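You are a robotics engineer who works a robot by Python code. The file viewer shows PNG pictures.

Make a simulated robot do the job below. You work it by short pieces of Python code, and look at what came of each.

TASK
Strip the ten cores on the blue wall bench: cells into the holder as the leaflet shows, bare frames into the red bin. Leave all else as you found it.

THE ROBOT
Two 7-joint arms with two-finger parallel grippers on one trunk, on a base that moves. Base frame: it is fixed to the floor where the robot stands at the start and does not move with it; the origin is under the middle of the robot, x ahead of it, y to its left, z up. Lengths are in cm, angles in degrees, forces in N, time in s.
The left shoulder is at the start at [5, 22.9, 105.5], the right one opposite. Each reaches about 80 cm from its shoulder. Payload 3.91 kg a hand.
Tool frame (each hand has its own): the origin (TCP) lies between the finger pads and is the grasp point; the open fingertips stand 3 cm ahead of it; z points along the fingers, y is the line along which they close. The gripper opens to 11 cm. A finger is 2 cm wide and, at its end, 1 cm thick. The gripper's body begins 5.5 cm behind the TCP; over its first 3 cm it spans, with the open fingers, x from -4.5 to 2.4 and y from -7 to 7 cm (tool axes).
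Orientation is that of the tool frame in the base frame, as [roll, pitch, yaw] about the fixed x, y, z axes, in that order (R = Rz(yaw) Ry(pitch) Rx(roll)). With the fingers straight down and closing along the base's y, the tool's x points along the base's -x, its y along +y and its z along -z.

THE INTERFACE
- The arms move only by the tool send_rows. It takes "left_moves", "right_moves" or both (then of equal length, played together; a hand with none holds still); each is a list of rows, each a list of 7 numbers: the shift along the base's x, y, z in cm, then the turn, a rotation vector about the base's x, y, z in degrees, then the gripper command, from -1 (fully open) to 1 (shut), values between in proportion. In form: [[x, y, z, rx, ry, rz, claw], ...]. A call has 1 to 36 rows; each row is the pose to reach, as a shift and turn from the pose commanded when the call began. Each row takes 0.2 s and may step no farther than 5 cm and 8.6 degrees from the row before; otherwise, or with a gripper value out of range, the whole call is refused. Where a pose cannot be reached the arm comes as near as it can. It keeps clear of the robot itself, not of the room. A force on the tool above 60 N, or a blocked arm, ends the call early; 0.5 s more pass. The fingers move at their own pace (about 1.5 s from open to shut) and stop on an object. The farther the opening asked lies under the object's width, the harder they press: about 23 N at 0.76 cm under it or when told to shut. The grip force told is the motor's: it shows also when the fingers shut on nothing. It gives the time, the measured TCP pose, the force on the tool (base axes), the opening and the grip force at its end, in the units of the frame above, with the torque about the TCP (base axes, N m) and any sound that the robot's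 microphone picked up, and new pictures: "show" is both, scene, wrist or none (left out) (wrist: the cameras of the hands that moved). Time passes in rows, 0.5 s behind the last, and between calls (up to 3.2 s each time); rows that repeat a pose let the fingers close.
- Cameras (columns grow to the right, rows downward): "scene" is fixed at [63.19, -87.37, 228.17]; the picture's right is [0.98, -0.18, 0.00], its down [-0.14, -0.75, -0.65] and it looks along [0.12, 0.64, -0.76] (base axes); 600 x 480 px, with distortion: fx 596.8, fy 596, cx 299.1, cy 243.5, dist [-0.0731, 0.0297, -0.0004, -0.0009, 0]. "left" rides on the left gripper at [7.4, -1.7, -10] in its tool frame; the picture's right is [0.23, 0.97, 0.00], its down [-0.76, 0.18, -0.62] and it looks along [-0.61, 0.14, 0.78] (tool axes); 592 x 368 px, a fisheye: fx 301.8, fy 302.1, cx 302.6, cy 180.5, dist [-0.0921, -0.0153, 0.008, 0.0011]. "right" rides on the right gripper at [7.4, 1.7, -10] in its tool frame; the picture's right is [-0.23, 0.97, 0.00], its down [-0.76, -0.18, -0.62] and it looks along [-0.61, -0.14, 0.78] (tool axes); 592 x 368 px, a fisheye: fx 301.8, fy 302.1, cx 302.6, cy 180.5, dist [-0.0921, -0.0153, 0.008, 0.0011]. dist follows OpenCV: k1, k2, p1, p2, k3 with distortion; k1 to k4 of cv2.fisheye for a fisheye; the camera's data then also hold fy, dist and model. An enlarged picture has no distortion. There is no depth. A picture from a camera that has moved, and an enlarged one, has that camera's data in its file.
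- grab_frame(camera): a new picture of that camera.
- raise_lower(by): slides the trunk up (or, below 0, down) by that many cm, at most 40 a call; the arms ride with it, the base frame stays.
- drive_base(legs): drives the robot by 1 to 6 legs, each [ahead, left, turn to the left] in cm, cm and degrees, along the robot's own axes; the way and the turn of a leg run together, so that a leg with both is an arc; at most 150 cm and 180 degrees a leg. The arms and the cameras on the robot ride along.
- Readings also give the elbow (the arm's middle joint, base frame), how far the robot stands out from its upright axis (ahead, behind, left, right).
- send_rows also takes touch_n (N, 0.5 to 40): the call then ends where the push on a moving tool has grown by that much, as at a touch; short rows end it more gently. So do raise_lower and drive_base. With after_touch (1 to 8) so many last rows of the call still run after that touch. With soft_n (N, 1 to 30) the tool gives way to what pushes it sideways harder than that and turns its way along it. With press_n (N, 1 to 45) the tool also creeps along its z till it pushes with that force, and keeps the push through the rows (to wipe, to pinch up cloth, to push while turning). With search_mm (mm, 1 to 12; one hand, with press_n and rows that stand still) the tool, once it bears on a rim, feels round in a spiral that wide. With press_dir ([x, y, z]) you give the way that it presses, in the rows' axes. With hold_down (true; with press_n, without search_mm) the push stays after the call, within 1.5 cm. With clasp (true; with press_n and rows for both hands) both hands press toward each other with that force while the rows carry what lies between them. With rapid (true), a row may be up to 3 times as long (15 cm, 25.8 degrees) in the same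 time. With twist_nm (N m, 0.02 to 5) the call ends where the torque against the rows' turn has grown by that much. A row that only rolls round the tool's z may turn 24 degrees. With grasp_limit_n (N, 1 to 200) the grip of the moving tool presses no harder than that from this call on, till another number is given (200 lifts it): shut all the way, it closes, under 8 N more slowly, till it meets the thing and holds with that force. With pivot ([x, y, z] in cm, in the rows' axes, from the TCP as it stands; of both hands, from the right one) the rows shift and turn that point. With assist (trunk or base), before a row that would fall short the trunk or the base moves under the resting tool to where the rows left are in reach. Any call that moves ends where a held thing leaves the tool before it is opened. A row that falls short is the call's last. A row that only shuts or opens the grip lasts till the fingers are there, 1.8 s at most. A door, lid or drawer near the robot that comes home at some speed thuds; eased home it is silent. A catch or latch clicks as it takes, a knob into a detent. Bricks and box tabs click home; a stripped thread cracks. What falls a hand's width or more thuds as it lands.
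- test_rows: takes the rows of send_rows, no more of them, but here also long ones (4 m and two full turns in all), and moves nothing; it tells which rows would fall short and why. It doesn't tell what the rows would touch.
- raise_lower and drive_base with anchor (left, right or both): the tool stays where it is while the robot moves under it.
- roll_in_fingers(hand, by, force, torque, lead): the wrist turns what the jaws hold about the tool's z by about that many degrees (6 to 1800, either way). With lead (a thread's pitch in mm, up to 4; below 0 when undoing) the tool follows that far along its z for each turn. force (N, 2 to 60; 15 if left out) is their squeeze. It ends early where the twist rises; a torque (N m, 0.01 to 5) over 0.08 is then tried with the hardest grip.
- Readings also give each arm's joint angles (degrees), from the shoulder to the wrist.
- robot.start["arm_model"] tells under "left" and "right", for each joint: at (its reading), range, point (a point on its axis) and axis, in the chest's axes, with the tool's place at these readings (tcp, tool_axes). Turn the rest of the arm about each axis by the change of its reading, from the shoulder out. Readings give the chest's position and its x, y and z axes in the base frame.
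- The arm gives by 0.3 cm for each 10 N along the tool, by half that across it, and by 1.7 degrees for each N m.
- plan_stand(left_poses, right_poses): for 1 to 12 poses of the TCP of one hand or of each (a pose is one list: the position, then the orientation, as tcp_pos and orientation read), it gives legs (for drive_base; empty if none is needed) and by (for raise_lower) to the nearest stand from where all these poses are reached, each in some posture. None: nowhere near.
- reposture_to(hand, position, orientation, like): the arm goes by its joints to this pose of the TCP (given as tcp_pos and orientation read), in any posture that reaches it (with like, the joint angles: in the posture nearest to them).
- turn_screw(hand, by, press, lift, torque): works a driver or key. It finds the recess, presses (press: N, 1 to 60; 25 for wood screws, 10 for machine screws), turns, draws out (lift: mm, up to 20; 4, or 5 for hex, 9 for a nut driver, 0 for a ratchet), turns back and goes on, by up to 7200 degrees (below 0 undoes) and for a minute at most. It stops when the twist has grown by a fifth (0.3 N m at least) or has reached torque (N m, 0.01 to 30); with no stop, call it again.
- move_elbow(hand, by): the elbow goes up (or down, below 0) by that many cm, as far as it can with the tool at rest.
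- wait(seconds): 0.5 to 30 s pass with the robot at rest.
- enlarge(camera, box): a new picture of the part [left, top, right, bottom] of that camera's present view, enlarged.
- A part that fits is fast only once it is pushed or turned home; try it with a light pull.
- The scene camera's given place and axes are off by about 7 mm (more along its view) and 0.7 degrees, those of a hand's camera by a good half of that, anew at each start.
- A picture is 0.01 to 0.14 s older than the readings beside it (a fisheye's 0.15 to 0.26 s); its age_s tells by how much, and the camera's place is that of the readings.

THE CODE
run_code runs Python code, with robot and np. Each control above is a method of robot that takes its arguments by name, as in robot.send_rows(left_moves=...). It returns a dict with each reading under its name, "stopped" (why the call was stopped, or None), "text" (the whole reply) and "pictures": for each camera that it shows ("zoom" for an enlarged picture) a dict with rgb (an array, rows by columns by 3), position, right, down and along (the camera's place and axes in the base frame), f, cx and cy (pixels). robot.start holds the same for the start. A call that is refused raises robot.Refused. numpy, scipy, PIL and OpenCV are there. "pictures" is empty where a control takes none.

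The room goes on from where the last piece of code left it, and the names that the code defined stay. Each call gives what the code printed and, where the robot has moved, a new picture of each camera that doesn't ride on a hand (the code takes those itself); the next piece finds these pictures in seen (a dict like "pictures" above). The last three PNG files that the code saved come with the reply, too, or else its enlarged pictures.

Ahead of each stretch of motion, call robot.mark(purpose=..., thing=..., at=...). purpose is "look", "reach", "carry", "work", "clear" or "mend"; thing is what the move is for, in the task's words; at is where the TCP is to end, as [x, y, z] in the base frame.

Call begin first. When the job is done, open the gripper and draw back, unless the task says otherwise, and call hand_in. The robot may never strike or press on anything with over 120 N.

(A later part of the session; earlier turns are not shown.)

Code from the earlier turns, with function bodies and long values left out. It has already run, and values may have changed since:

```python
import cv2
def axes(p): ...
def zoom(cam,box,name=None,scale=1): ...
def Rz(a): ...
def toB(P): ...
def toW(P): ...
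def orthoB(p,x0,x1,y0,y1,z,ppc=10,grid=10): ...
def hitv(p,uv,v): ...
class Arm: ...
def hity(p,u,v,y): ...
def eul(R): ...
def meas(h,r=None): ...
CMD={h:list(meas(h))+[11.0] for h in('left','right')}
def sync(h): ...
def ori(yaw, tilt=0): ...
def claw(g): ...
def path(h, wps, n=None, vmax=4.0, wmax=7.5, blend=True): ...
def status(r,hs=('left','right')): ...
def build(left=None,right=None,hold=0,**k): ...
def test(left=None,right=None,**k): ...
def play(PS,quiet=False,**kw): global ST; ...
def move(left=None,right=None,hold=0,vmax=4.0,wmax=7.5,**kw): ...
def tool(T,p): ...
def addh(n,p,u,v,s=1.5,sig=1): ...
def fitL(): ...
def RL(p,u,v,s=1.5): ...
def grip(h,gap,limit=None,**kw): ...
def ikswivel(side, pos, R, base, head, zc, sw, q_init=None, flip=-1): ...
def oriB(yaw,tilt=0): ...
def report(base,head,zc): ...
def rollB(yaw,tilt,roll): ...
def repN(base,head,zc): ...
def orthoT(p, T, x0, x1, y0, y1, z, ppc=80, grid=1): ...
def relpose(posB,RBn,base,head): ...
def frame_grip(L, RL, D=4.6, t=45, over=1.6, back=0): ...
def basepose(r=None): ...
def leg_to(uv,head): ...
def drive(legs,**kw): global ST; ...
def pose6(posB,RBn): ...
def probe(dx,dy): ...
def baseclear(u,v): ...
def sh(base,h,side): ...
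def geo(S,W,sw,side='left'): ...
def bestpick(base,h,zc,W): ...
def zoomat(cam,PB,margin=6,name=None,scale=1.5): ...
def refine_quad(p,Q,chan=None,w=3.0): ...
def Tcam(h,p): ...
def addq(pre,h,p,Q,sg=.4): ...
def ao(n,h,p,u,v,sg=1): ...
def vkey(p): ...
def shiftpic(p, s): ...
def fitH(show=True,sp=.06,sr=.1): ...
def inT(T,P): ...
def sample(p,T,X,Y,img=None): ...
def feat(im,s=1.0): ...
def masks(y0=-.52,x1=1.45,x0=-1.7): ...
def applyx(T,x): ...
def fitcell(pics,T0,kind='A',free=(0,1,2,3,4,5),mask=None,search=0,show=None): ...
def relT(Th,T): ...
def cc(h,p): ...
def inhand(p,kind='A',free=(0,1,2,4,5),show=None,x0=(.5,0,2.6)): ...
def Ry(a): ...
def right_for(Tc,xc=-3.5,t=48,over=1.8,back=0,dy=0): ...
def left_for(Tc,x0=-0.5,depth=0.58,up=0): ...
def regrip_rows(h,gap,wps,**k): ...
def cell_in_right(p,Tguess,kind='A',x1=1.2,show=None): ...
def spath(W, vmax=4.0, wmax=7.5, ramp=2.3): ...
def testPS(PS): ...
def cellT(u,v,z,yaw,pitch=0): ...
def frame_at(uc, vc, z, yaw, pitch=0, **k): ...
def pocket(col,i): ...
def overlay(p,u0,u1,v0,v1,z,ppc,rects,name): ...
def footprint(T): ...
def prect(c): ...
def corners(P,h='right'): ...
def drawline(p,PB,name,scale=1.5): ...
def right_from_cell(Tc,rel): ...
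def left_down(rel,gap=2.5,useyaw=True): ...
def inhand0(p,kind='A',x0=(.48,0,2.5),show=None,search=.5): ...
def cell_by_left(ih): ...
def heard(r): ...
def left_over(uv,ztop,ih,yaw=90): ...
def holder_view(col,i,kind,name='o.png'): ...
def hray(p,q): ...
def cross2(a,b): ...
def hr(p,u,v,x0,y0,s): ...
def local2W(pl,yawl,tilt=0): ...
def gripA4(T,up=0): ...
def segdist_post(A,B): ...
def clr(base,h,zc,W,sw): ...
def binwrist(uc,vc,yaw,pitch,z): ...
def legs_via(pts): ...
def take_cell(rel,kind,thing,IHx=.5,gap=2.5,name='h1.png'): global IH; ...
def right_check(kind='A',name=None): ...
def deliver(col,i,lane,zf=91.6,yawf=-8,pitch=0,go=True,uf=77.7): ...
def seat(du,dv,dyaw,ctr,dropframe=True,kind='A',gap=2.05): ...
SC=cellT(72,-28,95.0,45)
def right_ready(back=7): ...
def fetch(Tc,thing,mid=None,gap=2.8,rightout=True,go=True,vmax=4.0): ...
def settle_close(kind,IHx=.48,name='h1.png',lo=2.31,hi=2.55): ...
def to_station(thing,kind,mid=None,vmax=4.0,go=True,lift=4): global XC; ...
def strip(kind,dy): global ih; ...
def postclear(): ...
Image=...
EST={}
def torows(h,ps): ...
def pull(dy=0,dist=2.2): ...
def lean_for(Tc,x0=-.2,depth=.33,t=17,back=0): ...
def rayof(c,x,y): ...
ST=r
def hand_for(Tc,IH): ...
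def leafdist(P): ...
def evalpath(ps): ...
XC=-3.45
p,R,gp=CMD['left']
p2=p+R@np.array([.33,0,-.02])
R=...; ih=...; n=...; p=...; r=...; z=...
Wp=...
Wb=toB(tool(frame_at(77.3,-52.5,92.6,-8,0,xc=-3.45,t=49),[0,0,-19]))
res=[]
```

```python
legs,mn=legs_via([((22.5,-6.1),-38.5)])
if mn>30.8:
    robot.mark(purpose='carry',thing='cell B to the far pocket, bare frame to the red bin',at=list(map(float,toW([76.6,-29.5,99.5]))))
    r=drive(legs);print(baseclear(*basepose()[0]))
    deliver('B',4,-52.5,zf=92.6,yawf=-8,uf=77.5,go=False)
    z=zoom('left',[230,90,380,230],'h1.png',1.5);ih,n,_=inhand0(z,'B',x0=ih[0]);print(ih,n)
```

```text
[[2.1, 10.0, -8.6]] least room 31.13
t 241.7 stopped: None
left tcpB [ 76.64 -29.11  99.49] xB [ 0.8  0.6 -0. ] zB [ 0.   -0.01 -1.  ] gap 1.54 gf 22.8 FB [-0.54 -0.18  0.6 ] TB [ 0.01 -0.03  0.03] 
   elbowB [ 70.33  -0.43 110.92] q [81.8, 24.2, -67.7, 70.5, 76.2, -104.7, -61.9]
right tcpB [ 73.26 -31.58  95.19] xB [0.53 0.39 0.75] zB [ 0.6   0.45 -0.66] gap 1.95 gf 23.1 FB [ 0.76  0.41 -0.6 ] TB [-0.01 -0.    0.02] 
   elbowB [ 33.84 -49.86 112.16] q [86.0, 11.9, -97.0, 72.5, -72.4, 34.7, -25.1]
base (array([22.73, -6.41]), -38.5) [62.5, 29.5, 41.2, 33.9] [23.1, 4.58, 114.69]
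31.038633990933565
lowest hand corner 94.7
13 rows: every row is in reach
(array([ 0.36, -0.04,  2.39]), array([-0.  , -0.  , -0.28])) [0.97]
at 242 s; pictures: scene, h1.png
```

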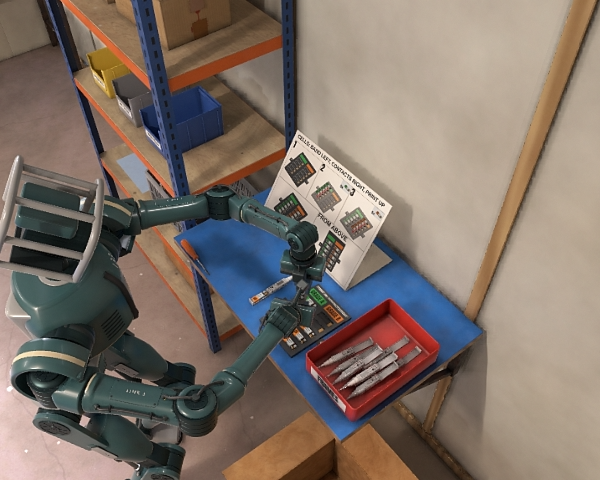

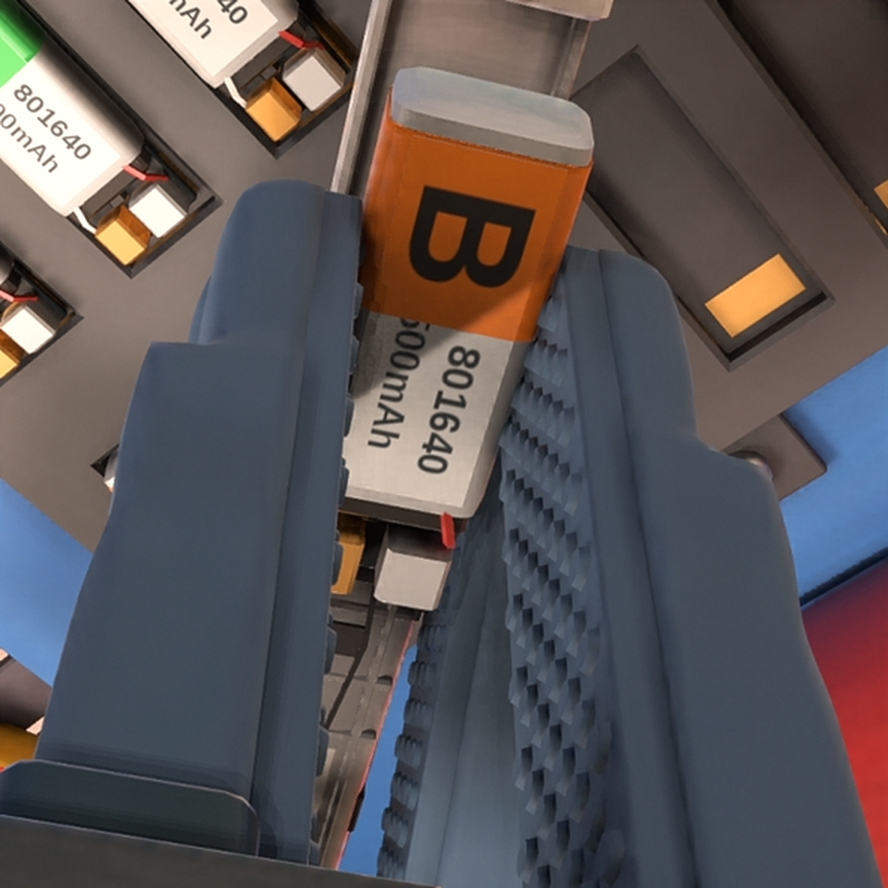

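```python
def boxpts(x0,x1,y0,y1,z0,z1,s=.8):
    return np.array(np.meshgrid(*[np.linspace(a,b,max(2,int((b-a)/s)+2)) for a,b in((x0,x1),(y0,y1),(z0,z1))])).reshape(3,-1).T
def handpts(sg): return np.vstack([boxpts(-1,1,-2,2,-5.5,3),boxpts(-2.4,2.4,-5.7,5.7,-11,-5.5),boxpts(-4.5,-2.4,-1.7,1.7,-9,-5.5),boxpts(6,9,sg*1.7-1.5,sg*1.7+1.5,-12.5,-9.5),boxpts(-3,3,-3,3,-22,-11)])
from scipy.spatial import cKDTree
HL,HR=handpts(-1),handpts(1)
Tf=right_for((np.zeros(3),np.eye(3)),xc=XC,t=49);FR=(boxpts(-14.5,2.3,-1,1,-.3,1.4)-Tf[0])@Tf[1];HRF=np.vstack([HR,FR]);HLC=np.vstack([HL,boxpts(-2.8,2.1,-.8,.8,2.4,3.3)])
def handgap(PS): return [round(float(cKDTree(HRF@b[1].T+b[0]).query(HLC@a[1].T+a[0])[0].min()),1) for a,b in zip(PS['left'],PS['right'])]
p,R,_=CMD['left'];pr,Rr,_=CMD['right'];k=dict(xc=XC,t=49)
pv,Rv=left_over(pocket('B',4)+[0,-.1],88.4,ih,89.8)
w1=(pr+toW([-.5,-3.5,.6]),Rz(-6)@Rr);w2=frame_at(77,-52.5,96.9,-4,0,**k);w3=frame_at(77.5,-52.5,92.6,-8,0,**k)
PS=spath({'left':[(p+[0,0,.6],None,None),(pv+[0,0,4.5],Rv,None),(pv,Rv,None)],'right':[(*w1,None),(*w2,None),(*w3,None)]})
for h_ in PS: PS[h_].append(PS[h_][-1])
gaps=handgap(PS);print(gaps)
if testPS(PS) and min(gaps[1:])>.9:
    robot.mark(purpose='carry',thing='bare frame to the red bin, cell B to its pocket',at=list(map(float,w3[0])))
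    play(PS);robot.wait(seconds=0.5)
    hp,ih,ctr=holder_view('B',4,'B')
    zz=robot.grab_frame(camera='right');Image.fromarray(zz['pictures']['right']['rgb']).save('h2.png')
```

```text
[0.9, 1.2, 2.8, 4.2, 4.9, 5.2, 5.9, 6.8, 7.9, 7.9, 7.9, 7.9]
12 rows: every row is in reach
t 244.5 stopped: None
left tcpB [ 80.04 -34.35  90.7 ] xB [ 0.01  1.   -0.01] zB [-0.   -0.01 -1.  ] gap 1.54 gf 22.9 FB [ 0.09  0.4  -0.5 ] TB [-0.    0.01  0.03] 
   elbowB [ 66.71  -7.41 108.44] q [76.9, 9.8, -66.6, 42.0, 65.9, -93.8, -23.2]
right tcpB [ 79.45 -52.57  92.72] xB [ 0.65 -0.09  0.75] zB [ 0.75 -0.11 -0.66] gap 1.95 gf 23.1 FB [0.04 0.76 0.2 ] TB [-0.01 -0.04  0.  ] 
   elbowB [ 36.37 -46.85 112.48] q [86.9, 4.7, -108.4, 40.7, -85.4, 26.9, 10.0]
in hand (array([ 0.35, -0.04,  2.41]), array([-0.  ,  0.  , -0.27])) [0.97] cell middle [ 79.99 -34.63  88.4 ] yaw 89.84
at 245 s; pictures: scene, o.png, h2.png
```

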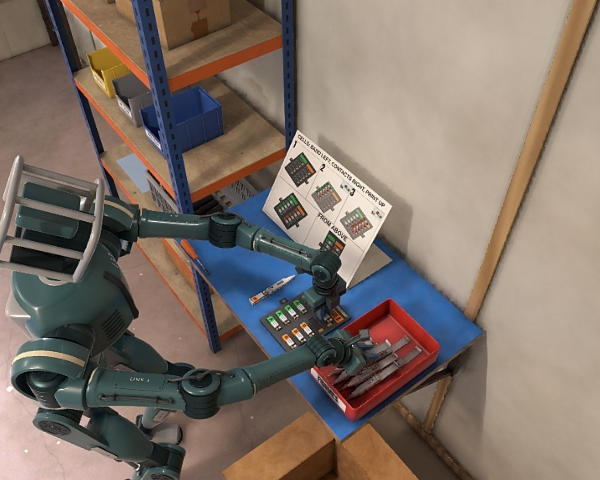

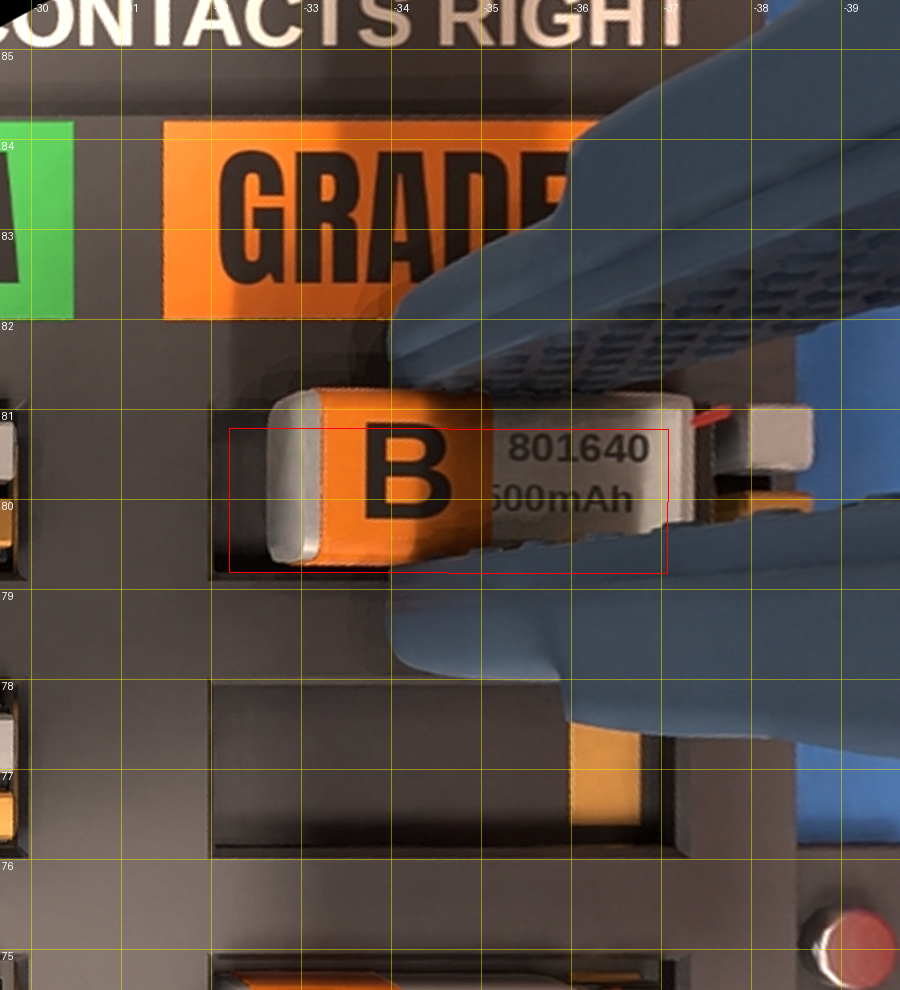

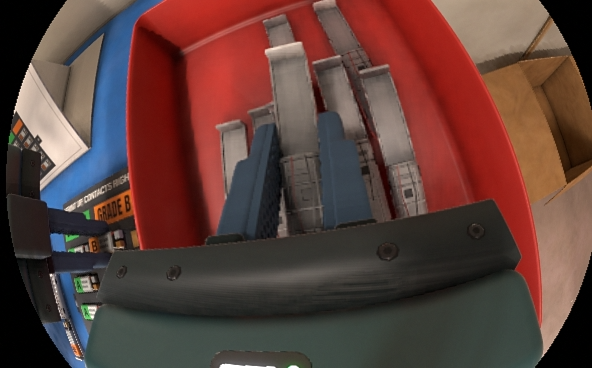

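```python
ok=seat(0.07,0.0,0.15,ctr,kind='B')
robot.wait(seconds=0.5)
hp,ih_,ctr_=holder_view('B',4,'B')
zz=robot.grab_frame(camera='right');Image.fromarray(zz['pictures']['right']['rgb']).save('h2.png')
sync('right')
mids=[(toW([75,-24,93]),ori(135),2.6)]
fetch(EST['B4'],'last B core',mid=mids,gap=3.0,go=False)
b,h=basepose();print([(sw,clr(b,h,114.7,(69.6,-17.1,108),sw)) for sw in (45,60,85)])
```

```text
synced left
synced right
stopped True cell top 86.93 tcp z 89.21 (array([ 0.35, -0.04,  2.41]), array([-0.  ,  0.  , -0.31])) F [0.0, 0.4, 0.1] []
released 2.08 [0.2, 0.1, 0.0] []
in hand (array([ 0.37, -0.06,  2.49]), array([-0.  , -0.  ,  0.25])) [0.99] cell middle [ 80.21 -34.8   86.78] yaw 89.81
18 rows: every row is in reach
[(45, (np.float64(10.0), 116)), (60, (np.float64(7.4), 106)), (85, (np.float64(6.2), 88))]
at 248 s; pictures: scene, o.png, h2.png
```

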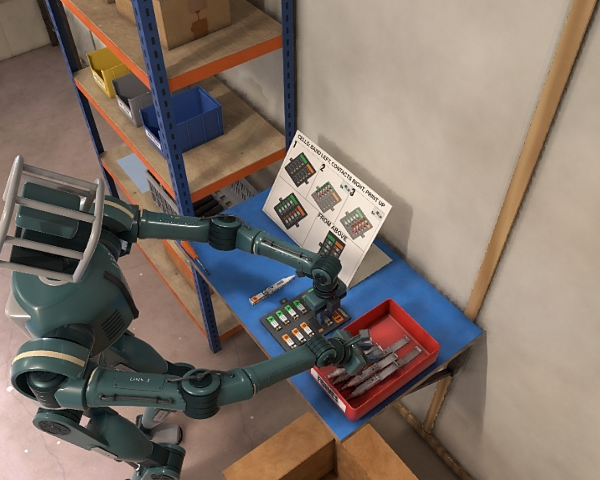

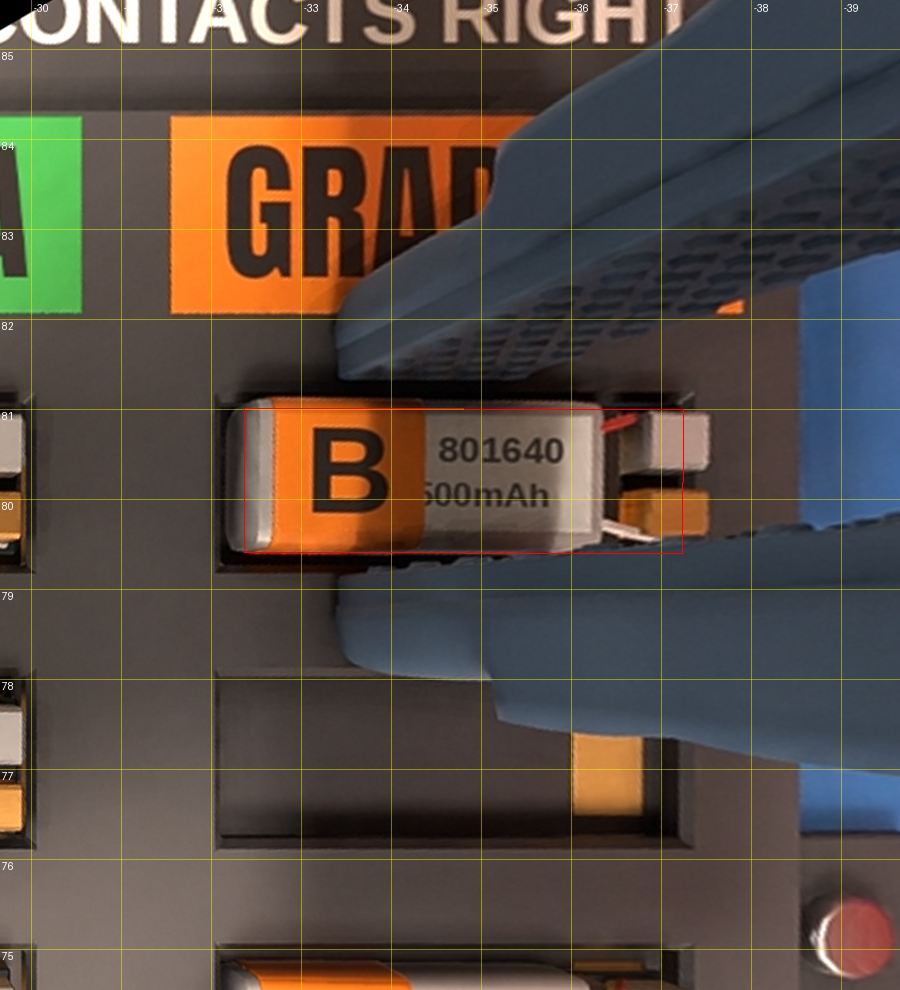

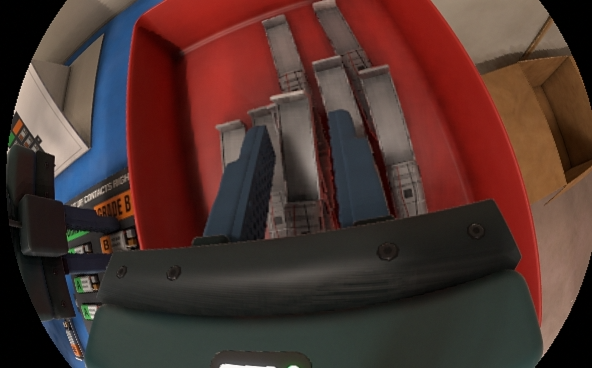

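```python
ok=fetch(EST['B4'],'last B core',mid=mids,gap=3.0)
if ok and not ST['stopped']:
    postclear();robot.wait(seconds=0.5)
    ih,z=settle_close('B');print(ST['left_finger_gap'],ST['left_wrist_force'])
```

```text
18 rows: every row is in reach
t 252.0 stopped: None
left tcpB [ 69.55 -17.29  88.99] xB [-1.   -0.02  0.01] zB [-0.01 -0.   -1.  ] gap 2.93 gf 0.1 FB [-0.49 -0.09 -1.2 ] TB [ 0.02 -0.01 -0.01] 
   elbowB [ 69.95  12.19 103.4 ] q [58.8, 45.3, -62.7, 107.3, 71.0, -99.6, 94.9]
right tcpB [ 65.14 -35.03  99.73] xB [0.47 0.46 0.75] zB [ 0.53  0.53 -0.66] gap 3.58 gf 0.2 FB [0.53 0.4  0.3 ] TB [0.02 0.   0.01] 
   elbowB [ 26.54 -54.96 113.85] q [88.3, 28.3, -92.0, 89.2, -66.8, 43.3, -33.5]
post clearance: forearm 8.3 upper arm 6.9
 before shutting (array([0.54, 0.21, 2.54]), array([ 0.  , -0.  ,  0.08])) [1.]
 before shutting (array([ 0.58, -0.01,  2.46]), array([-0.  , -0.  , -0.42])) [1.]
t 254.0 stopped: None
left tcpB [ 69.55 -17.03  88.83] xB [-1.   -0.01  0.  ] zB [-0. -0. -1.] gap 1.56 gf 22.7 FB [-0.9   0.22  0.  ] TB [ 0.01 -0.02 -0.01] 
   elbowB [ 69.33  12.87 103.52] q [58.6, 45.7, -62.8, 107.7, 70.8, -99.6, 94.4]
in hand (array([ 0.54, -0.05,  2.47]), array([ 0.  , -0.  , -0.53])) [0.99]
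1.56 [-0.9, -0.2, 0.0]
at 254 s; pictures: scene, h1.png
```

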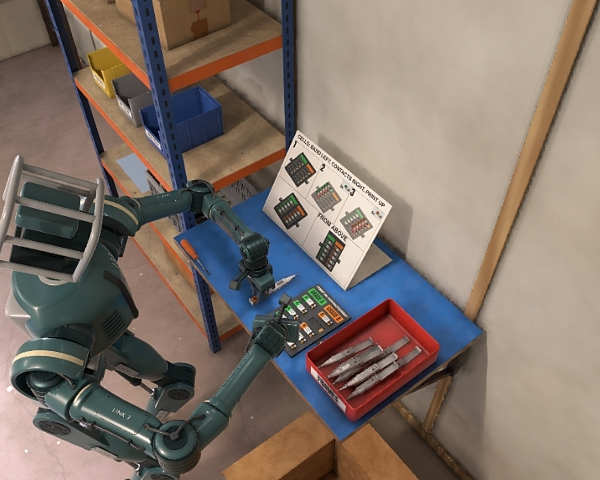

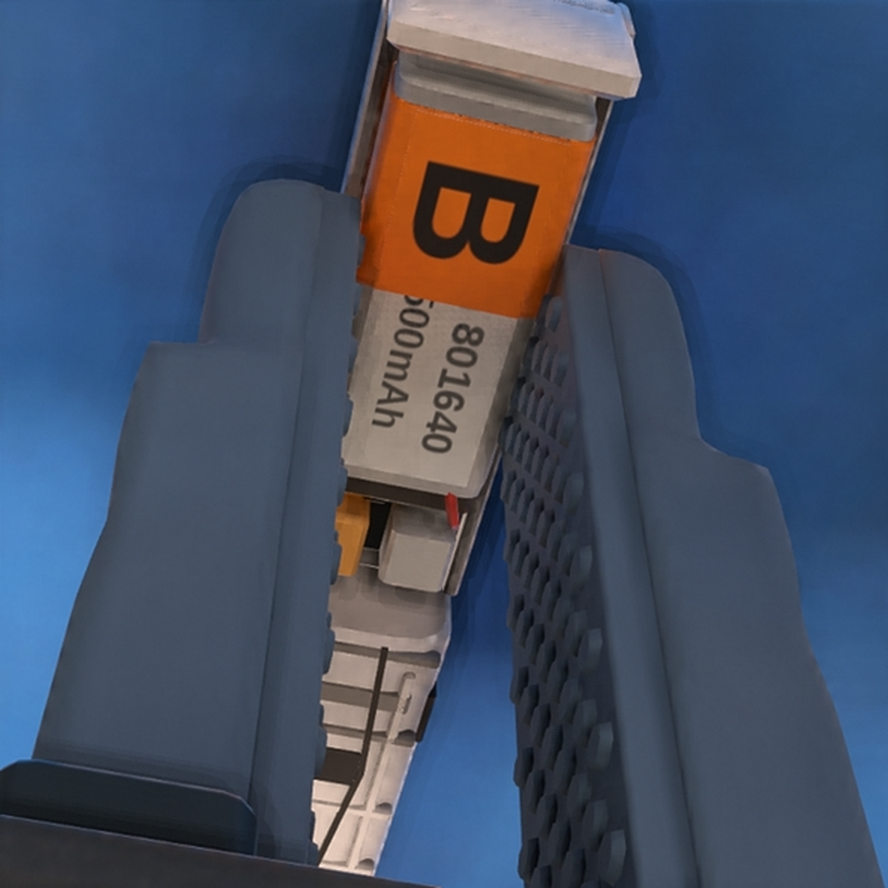

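```python
ok=to_station('last B core','B',mid=[(toW([72.5,-21,95.3]),ori(100),None)],lift=3.5)
if ok:
    robot.wait(seconds=0.5)
    rr,n=right_check('B',name='h1.png')
```

```text
23 rows: every row is in reach
t 259.0 stopped: None
left tcpB [ 71.57 -28.79  97.52] xB [0.7  0.71 0.01] zB [ 0.  0. -1.] gap 1.56 gf 23.0 FB [-0.09  0.04  0.2 ] TB [ 0.02 -0.03  0.  ] 
   elbowB [ 70.48   0.6  110.32] q [79.6, 26.1, -71.0, 82.6, 78.3, -103.1, -42.8]
right tcpB [ 68.95 -31.16  95.02] xB [0.47 0.47 0.75] zB [ 0.53  0.53 -0.66] gap 3.16 gf 0.0 FB [ 0.31  0.18 -0.5 ] TB [-0.01  0.02  0.  ] 
   elbowB [ 31.03 -51.92 111.7 ] q [84.2, 18.2, -94.9, 80.5, -69.0, 38.4, -34.1]
cell in right (array([ 2.58, -0.01,  3.19]), array([ -0.12, -48.85,  -0.32])) [0.71]
at 260 s; pictures: scene, h1.png
```

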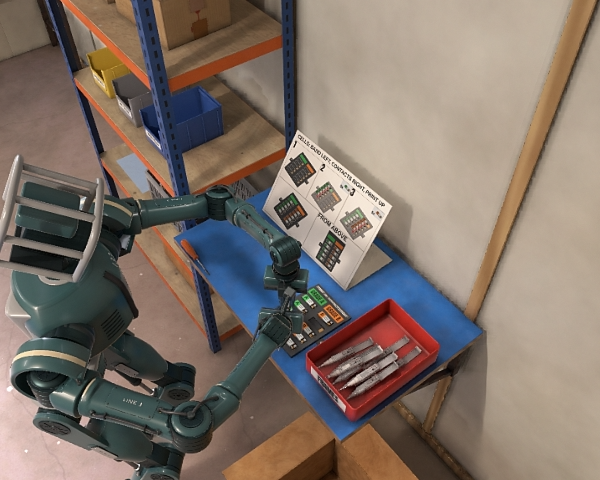

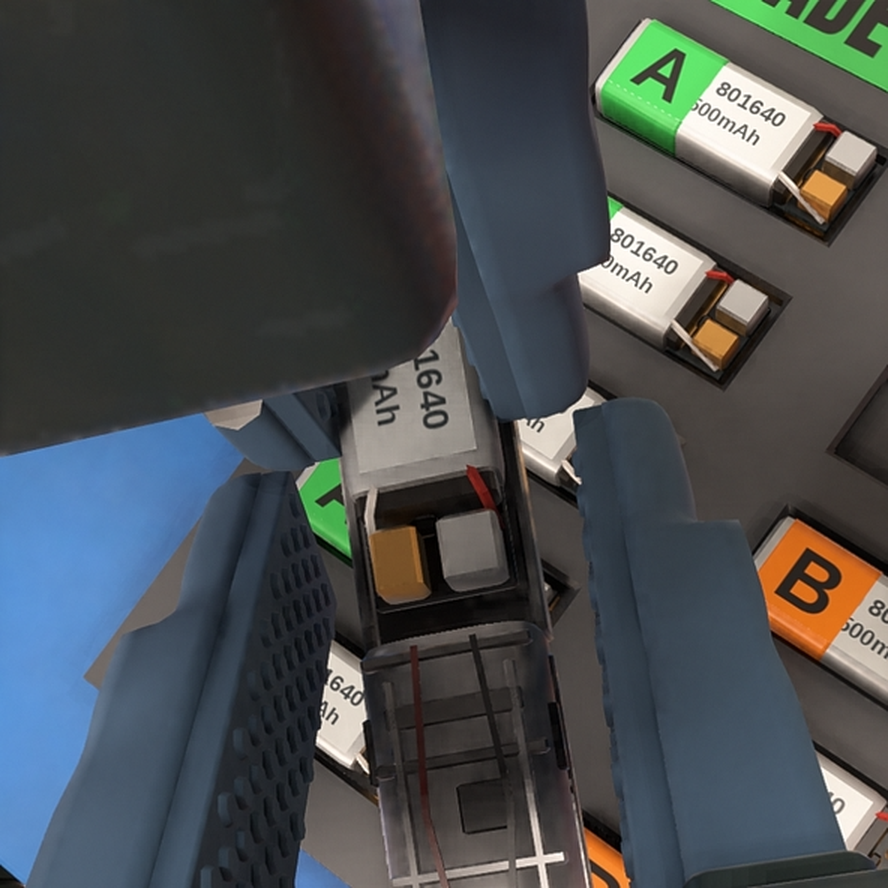

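```python
BACK=.42
ok=strip('B',rr[0][1]);print(ok);BACK=0
if ok:
    p,R,_=CMD['left'];pr,Rr,_=CMD['right'];k=dict(xc=XC,t=49)
    pv,Rv=left_over(pocket('B',3)+[0,-.1],88.4,ih,89.9)
    w1=(pr+toW([.3,-3.5,.7]),Rz(-7)@Rr);w2=frame_at(77,-56.8,96.9,-5,0,**k);w3=frame_at(77.5,-56.8,92.4,-8,0,**k)
    PS=spath({'left':[(p+[0,0,.8],None,None),(pv+[0,0,4.5],Rv,None),(pv,Rv,None)],'right':[(*w1,None),(*w2,None),(*w3,None)]})
    for h_ in PS: PS[h_].append(PS[h_][-1])
    gaps=handgap(PS);print(gaps)
    if testPS(PS) and min(gaps[1:])>.9:
        robot.mark(purpose='carry',thing='bare frame to the red bin, cell B to its pocket',at=list(map(float,w3[0])))
        play(PS);robot.wait(seconds=0.5)
        hp,ih,ctr=holder_view('B',3,'B')
        zz=robot.grab_frame(camera='right');Image.fromarray(zz['pictures']['right']['rgb']).save('h2.png')
```

```text
right gap 1.94 F [2.7, 0.7, -0.2]
t 261.9 stopped: None
left tcpB [ 71.56 -28.75  99.68] xB [0.7  0.71 0.01] zB [ 0.  0. -1.] gap 1.56 gf 23.2 FB [ 0.18 -0.09  0.1 ] TB [-0.    0.02  0.04] 
   elbowB [ 70.51   0.58 112.3 ] q [84.6, 26.5, -73.9, 82.0, 82.9, -103.0, -42.3]
  >> heard: pop
after pull (array([ 0.5 , -0.04,  2.52]), array([ 0.  , -0.  , -0.29])) [0.97] ['heard: pop']
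True
[1.2, 1.8, 4.2, 5.8, 6.6, 7.9, 9.7, 11.7, 11.7, 11.6, 11.6]
11 rows: every row is in reach
t 264.4 stopped: None
left tcpB [ 77.05 -34.81  91.12] xB [0.   1.   0.01] zB [-0.    0.01 -1.  ] gap 1.56 gf 22.8 FB [ 0.54 -0.27  0.7 ] TB [ 0.   -0.02  0.  ] 
   elbowB [ 67.39  -6.31 109.39] q [79.3, 11.9, -76.0, 50.0, 74.5, -92.5, -15.2]
right tcpB [ 79.33 -57.08  92.71] xB [ 0.65 -0.09  0.75] zB [ 0.75 -0.11 -0.66] gap 1.94 gf 23.1 FB [ 0.58 -0.18 -1.8 ] TB [0. 0. 0.] 
   elbowB [ 37.04 -45.41 110.4 ] q [83.0, 1.8, -100.7, 24.9, -72.5, 30.8, -13.7]
in hand (array([ 0.5 , -0.05,  2.53]), array([-0.  ,  0.  , -0.24])) [0.96] cell middle [ 77.06 -35.08  88.68] yaw 90.16
at 265 s; pictures: scene, h1.png, o.png, h2.png
```

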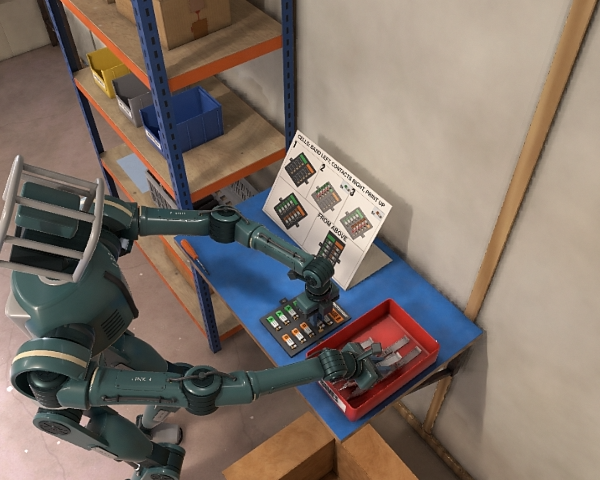

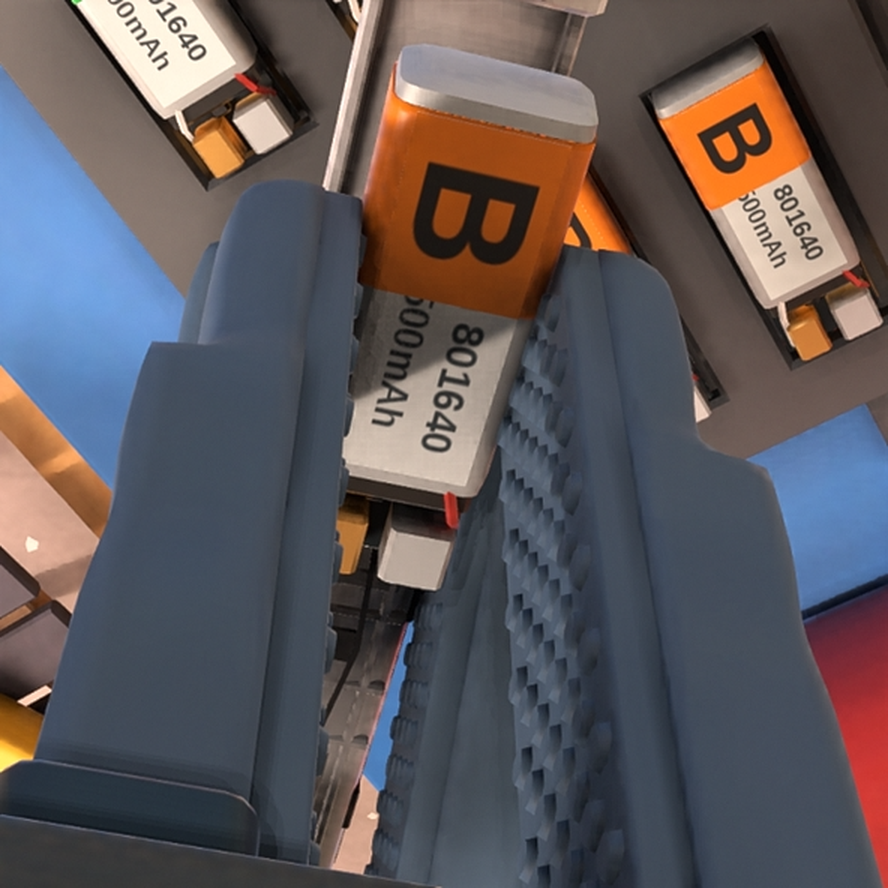

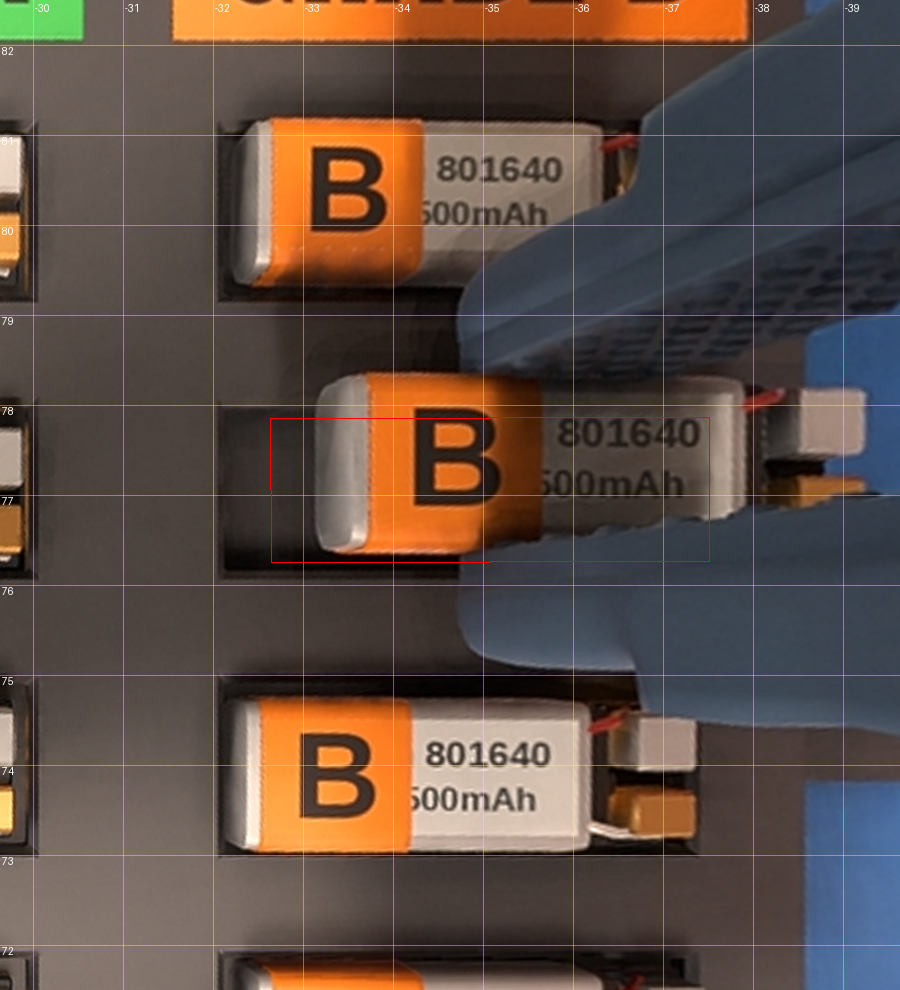

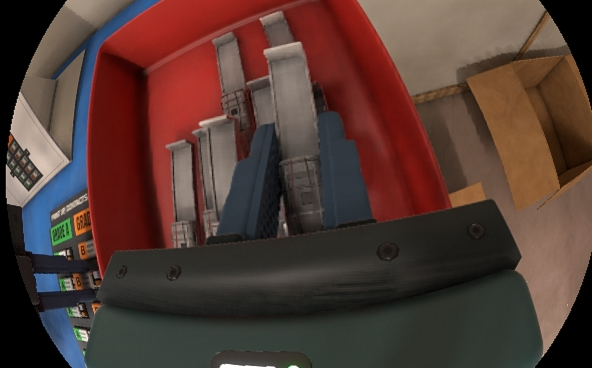

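```python
ok=seat(0.0,.34,-0.15,ctr,kind='B')
robot.wait(seconds=0.5)
hp,ih_,ctr_=holder_view('B',3,'B')
zz=robot.grab_frame(camera='right');Image.fromarray(zz['pictures']['right']['rgb']).save('h2.png')
sync('right')
```

```text
synced left
synced right
stopped True cell top 86.82 tcp z 89.28 (array([ 0.5 , -0.04,  2.53]), array([ 0. ,  0. , -0.3])) F [0.3, 0.0, 1.7] []
released 2.05 [0.8, 0.5, 0.0] []
in hand (array([ 0.54, -0.06,  2.49]), array([ 0.  , -0.  , -0.38])) [0.98] cell middle [ 77.1  -34.73  86.86] yaw 90.28
at 268 s; pictures: scene, o.png, h2.png
```

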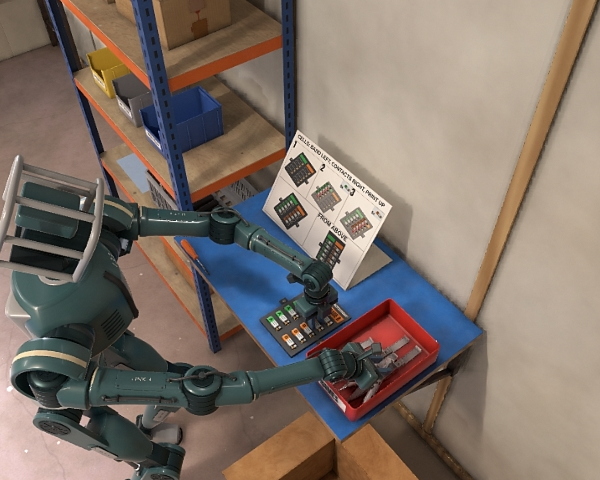

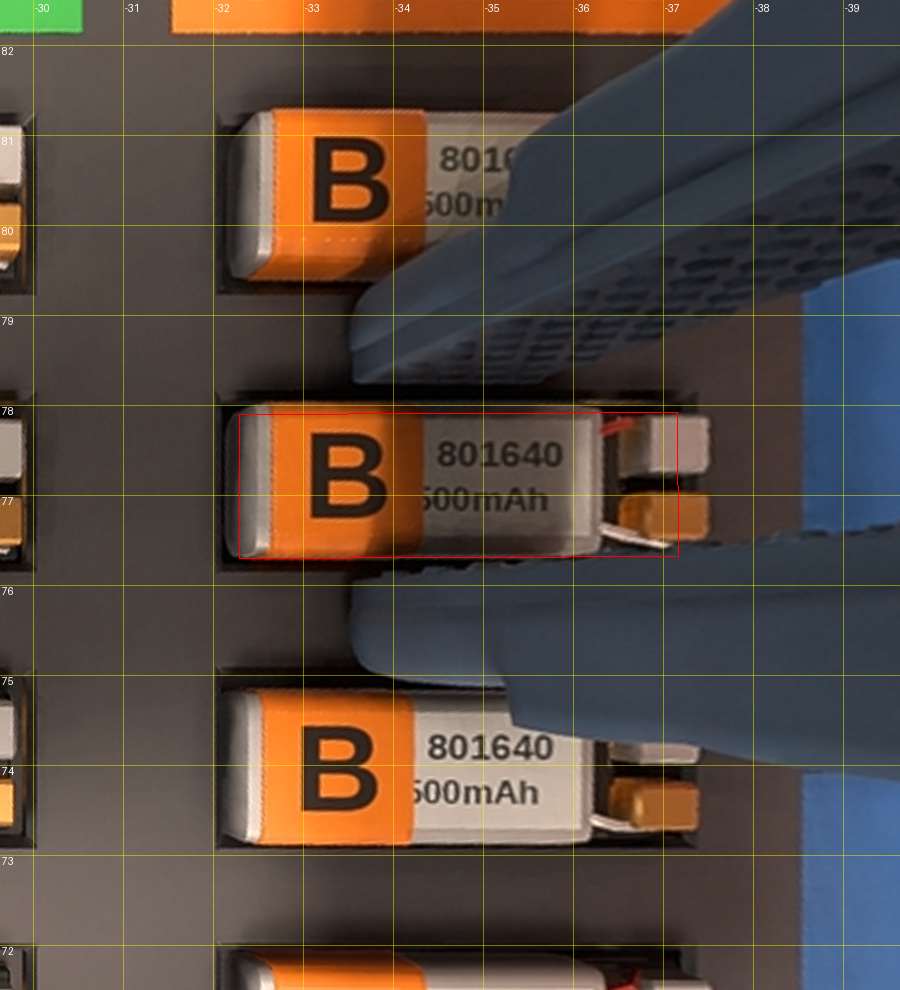

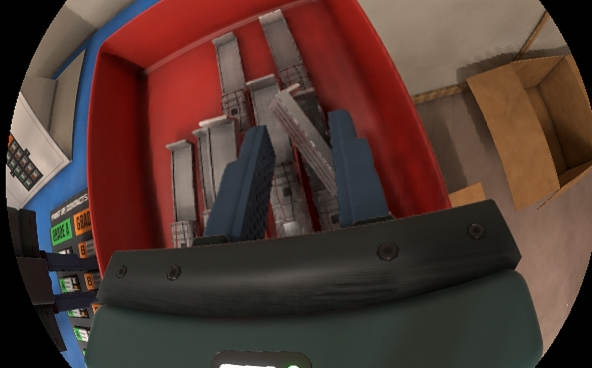

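```python
p,R,_=CMD['left'];pr,Rr,_=CMD['right']
Lf=toW([69,-25,105]);Rf=toW([66,-53,106])
PS=spath({'left':[(p+[0,0,3.4],None,None),(p+toW([-1,1.5,7]),None,3.5),(Lf,None,11)],'right':[(pr+toW([-1.2,0,3]),None,3.0),(pr+toW([-3.5,.5,7]),None,3.5),(Rf,None,11)]})
for h_ in PS: PS[h_].append(PS[h_][-1])
print(handgap(PS))
if testPS(PS):
    robot.mark(purpose='clear',thing='holder and red bin',at=list(map(float,Lf)))
    r=play(PS);postclear();robot.wait(seconds=0.5)
    z=zoomat('scene',[(64,-20,86),(88,-20,86),(64,-42,86),(88,-42,86)],name='h1.png')
    z=zoomat('right',[(66,-42,92),(97,-42,92),(66,-64,92),(97,-64,92)],name='h2.png')
    z=zoomat('left',[(65,-23,86),(85,-23,86),(65,-39,86),(85,-39,86)],name='h3.png');ZL=z
```

```text
[11.8, 12.2, 13.2, 14.0, 14.9, 15.7, 16.6, 17.4, 17.7, 17.7]
10 rows: every row is in reach
t 270.1 stopped: None
left tcpB [ 68.83 -24.98 104.9 ] xB [ 0.  1. -0.] zB [ 0. -0. -1.] gap 11.0 gf 0.0 FB [0.49 0.54 1.  ] TB [-0.07 -0.   -0.02] 
   elbowB [ 71.62   4.36 116.76] q [94.0, 33.4, -78.7, 93.5, 94.1, -103.2, 9.3]
right tcpB [ 65.74 -52.93 105.97] xB [ 0.65 -0.09  0.76] zB [ 0.75 -0.11 -0.65] gap 10.96 gf 0.0 FB [ 0.13  0.27 -0.8 ] TB [-0.03 -0.04  0.  ] 
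   elbowB [ 22.78 -54.84 125.36] q [115.1, 32.5, -119.6, 90.0, -96.8, 31.4, 37.7]
post clearance: forearm 16.1 upper arm 14.1
at 271 s; pictures: scene, h1.png, h2.png, h3.png
```

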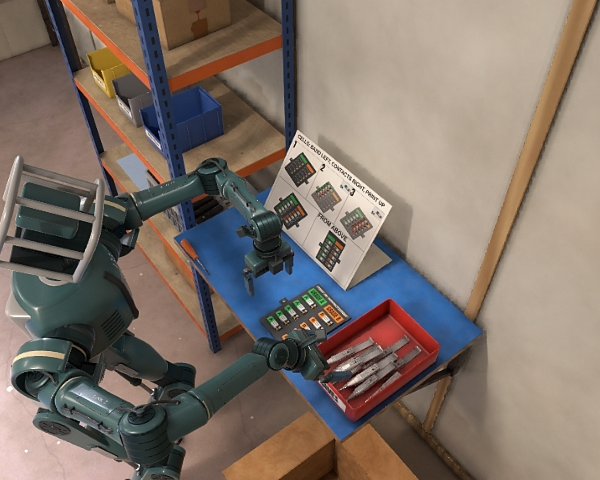

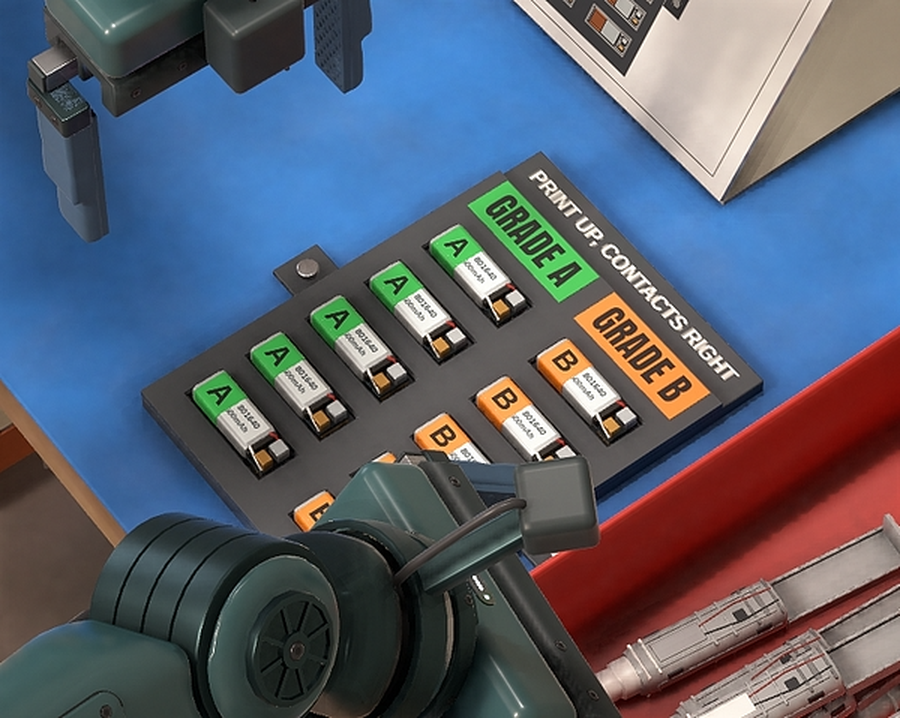

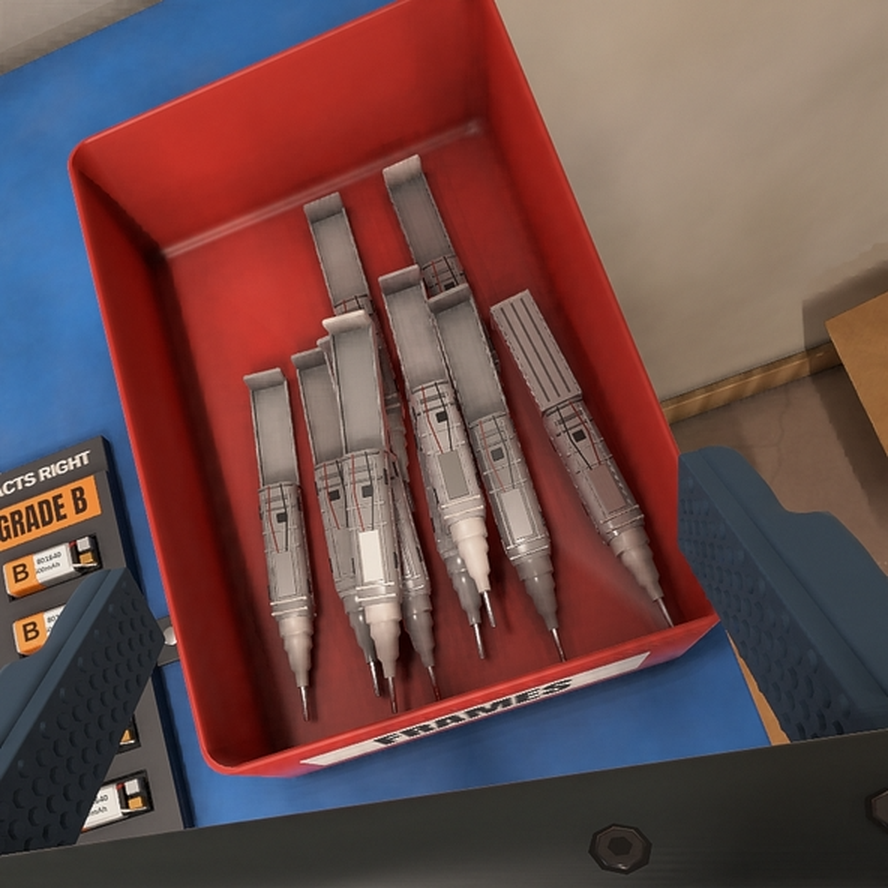

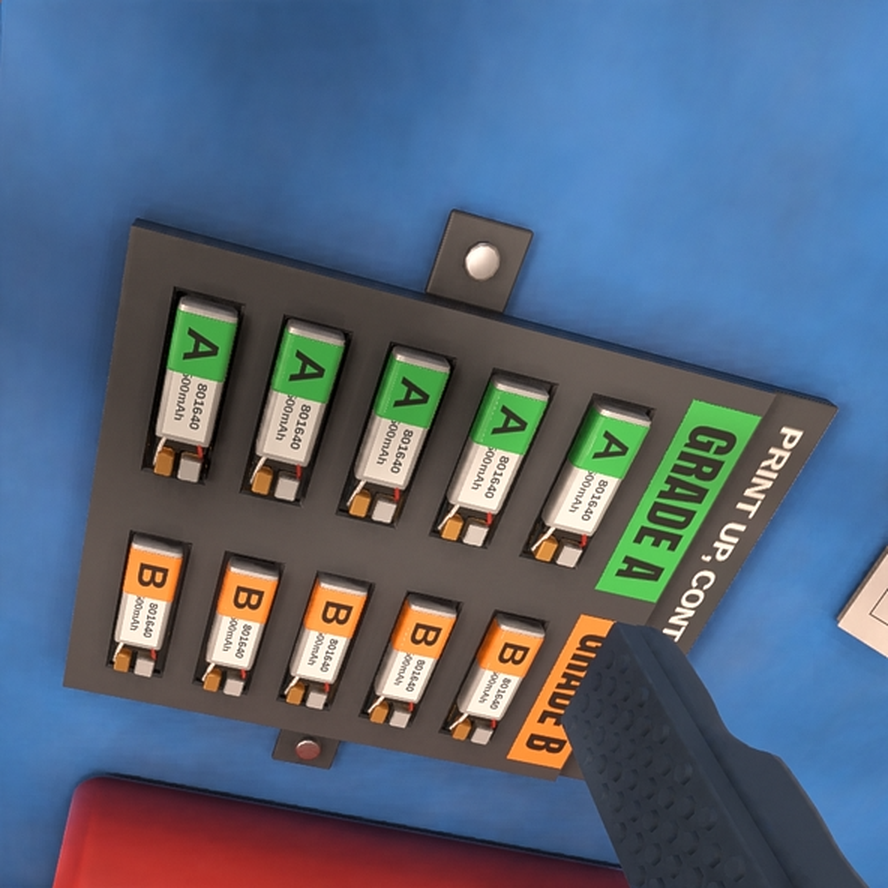

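```python
for col in 'AB':
  for i in range(5):
    c=pocket(col,i);c=np.array([c[0]-.05,c[1]-.15])
    z=zoomat('left',[(c[0]+a,c[1]+b_,86.8) for a in(-2.5,2.5) for b_ in(-3.3,3.3)])
    T,n=fitcell([cc('left',z)],cellT(c[0],c[1]+.715,86.88,90),col,(0,1,5),search=.5)
    T2,n2=fitcell([cc('left',z)],T,col,(0,1,2,4,5))
    print(col,i,'middle at z 86.88:',toB(tool(T,[-.715,0,0]))[:2],'yaw %.1f'%np.degrees(np.arctan2(*toB(T[1][:,0])[[1,0]])),n,'| free: z %.2f pitch %.1f'%(T2[0][2],np.degrees(np.arcsin(T2[1][2,0]))),n2)
a=robot.start['pictures']['scene']['rgb'];b_=robot.grab_frame(camera='scene')['pictures']['scene']['rgb']
Image.fromarray(np.hstack([a,b_])).resize((1800,720),Image.LANCZOS).save('cmp.png')
d=np.abs(cv2.GaussianBlur(a,(3,3),0).astype(float)/a.mean()-cv2.GaussianBlur(b_,(3,3),0).astype(float)/b_.mean()).max(2)
Image.fromarray(np.clip(d*400,0,255).astype(np.uint8)).resize((1200,960)).save('diff.png')
z=zoomat('scene',[(90,12,85),(107,12,112),(90,-30,85),(107,-30,112)],name='leaf.png')
```

```text
A 0 middle at z 86.88: [ 67.68 -27.39] yaw 90.6 [0.98] | free: z 87.15 pitch -0.1 [0.99]
A 1 middle at z 86.88: [ 70.68 -27.27] yaw 90.1 [0.98] | free: z 87.17 pitch 0.1 [0.99]
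A 2 middle at z 86.88: [ 73.79 -27.28] yaw 90.1 [0.97] | free: z 87.11 pitch -0.7 [0.99]
A 3 middle at z 86.88: [ 76.82 -27.37] yaw 90.1 [0.97] | free: z 87.22 pitch -0.0 [0.99]
A 4 middle at z 86.88: [ 80.   -27.36] yaw 89.7 [0.97] | free: z 87.24 pitch 0.1 [0.99]
B 0 middle at z 86.88: [ 67.6  -34.68] yaw 90.1 [0.99] | free: z 87.31 pitch 0.8 [0.99]
B 1 middle at z 86.88: [ 70.78 -34.76] yaw 90.3 [0.99] | free: z 87.19 pitch 0.4 [1.]
B 2 middle at z 86.88: [ 73.74 -34.62] yaw 90.2 [0.98] | free: z 87.03 pitch -0.1 [0.99]
B 3 middle at z 86.88: [ 76.88 -34.72] yaw 90.2 [0.98] | free: z 86.92 pitch -0.6 [0.99]
B 4 middle at z 86.88: [ 80.04 -34.74] yaw 89.8 [0.98] | free: z 87.08 pitch -0.0 [0.99]
at 271 s; pictures: cmp.png, diff.png, leaf.png
```

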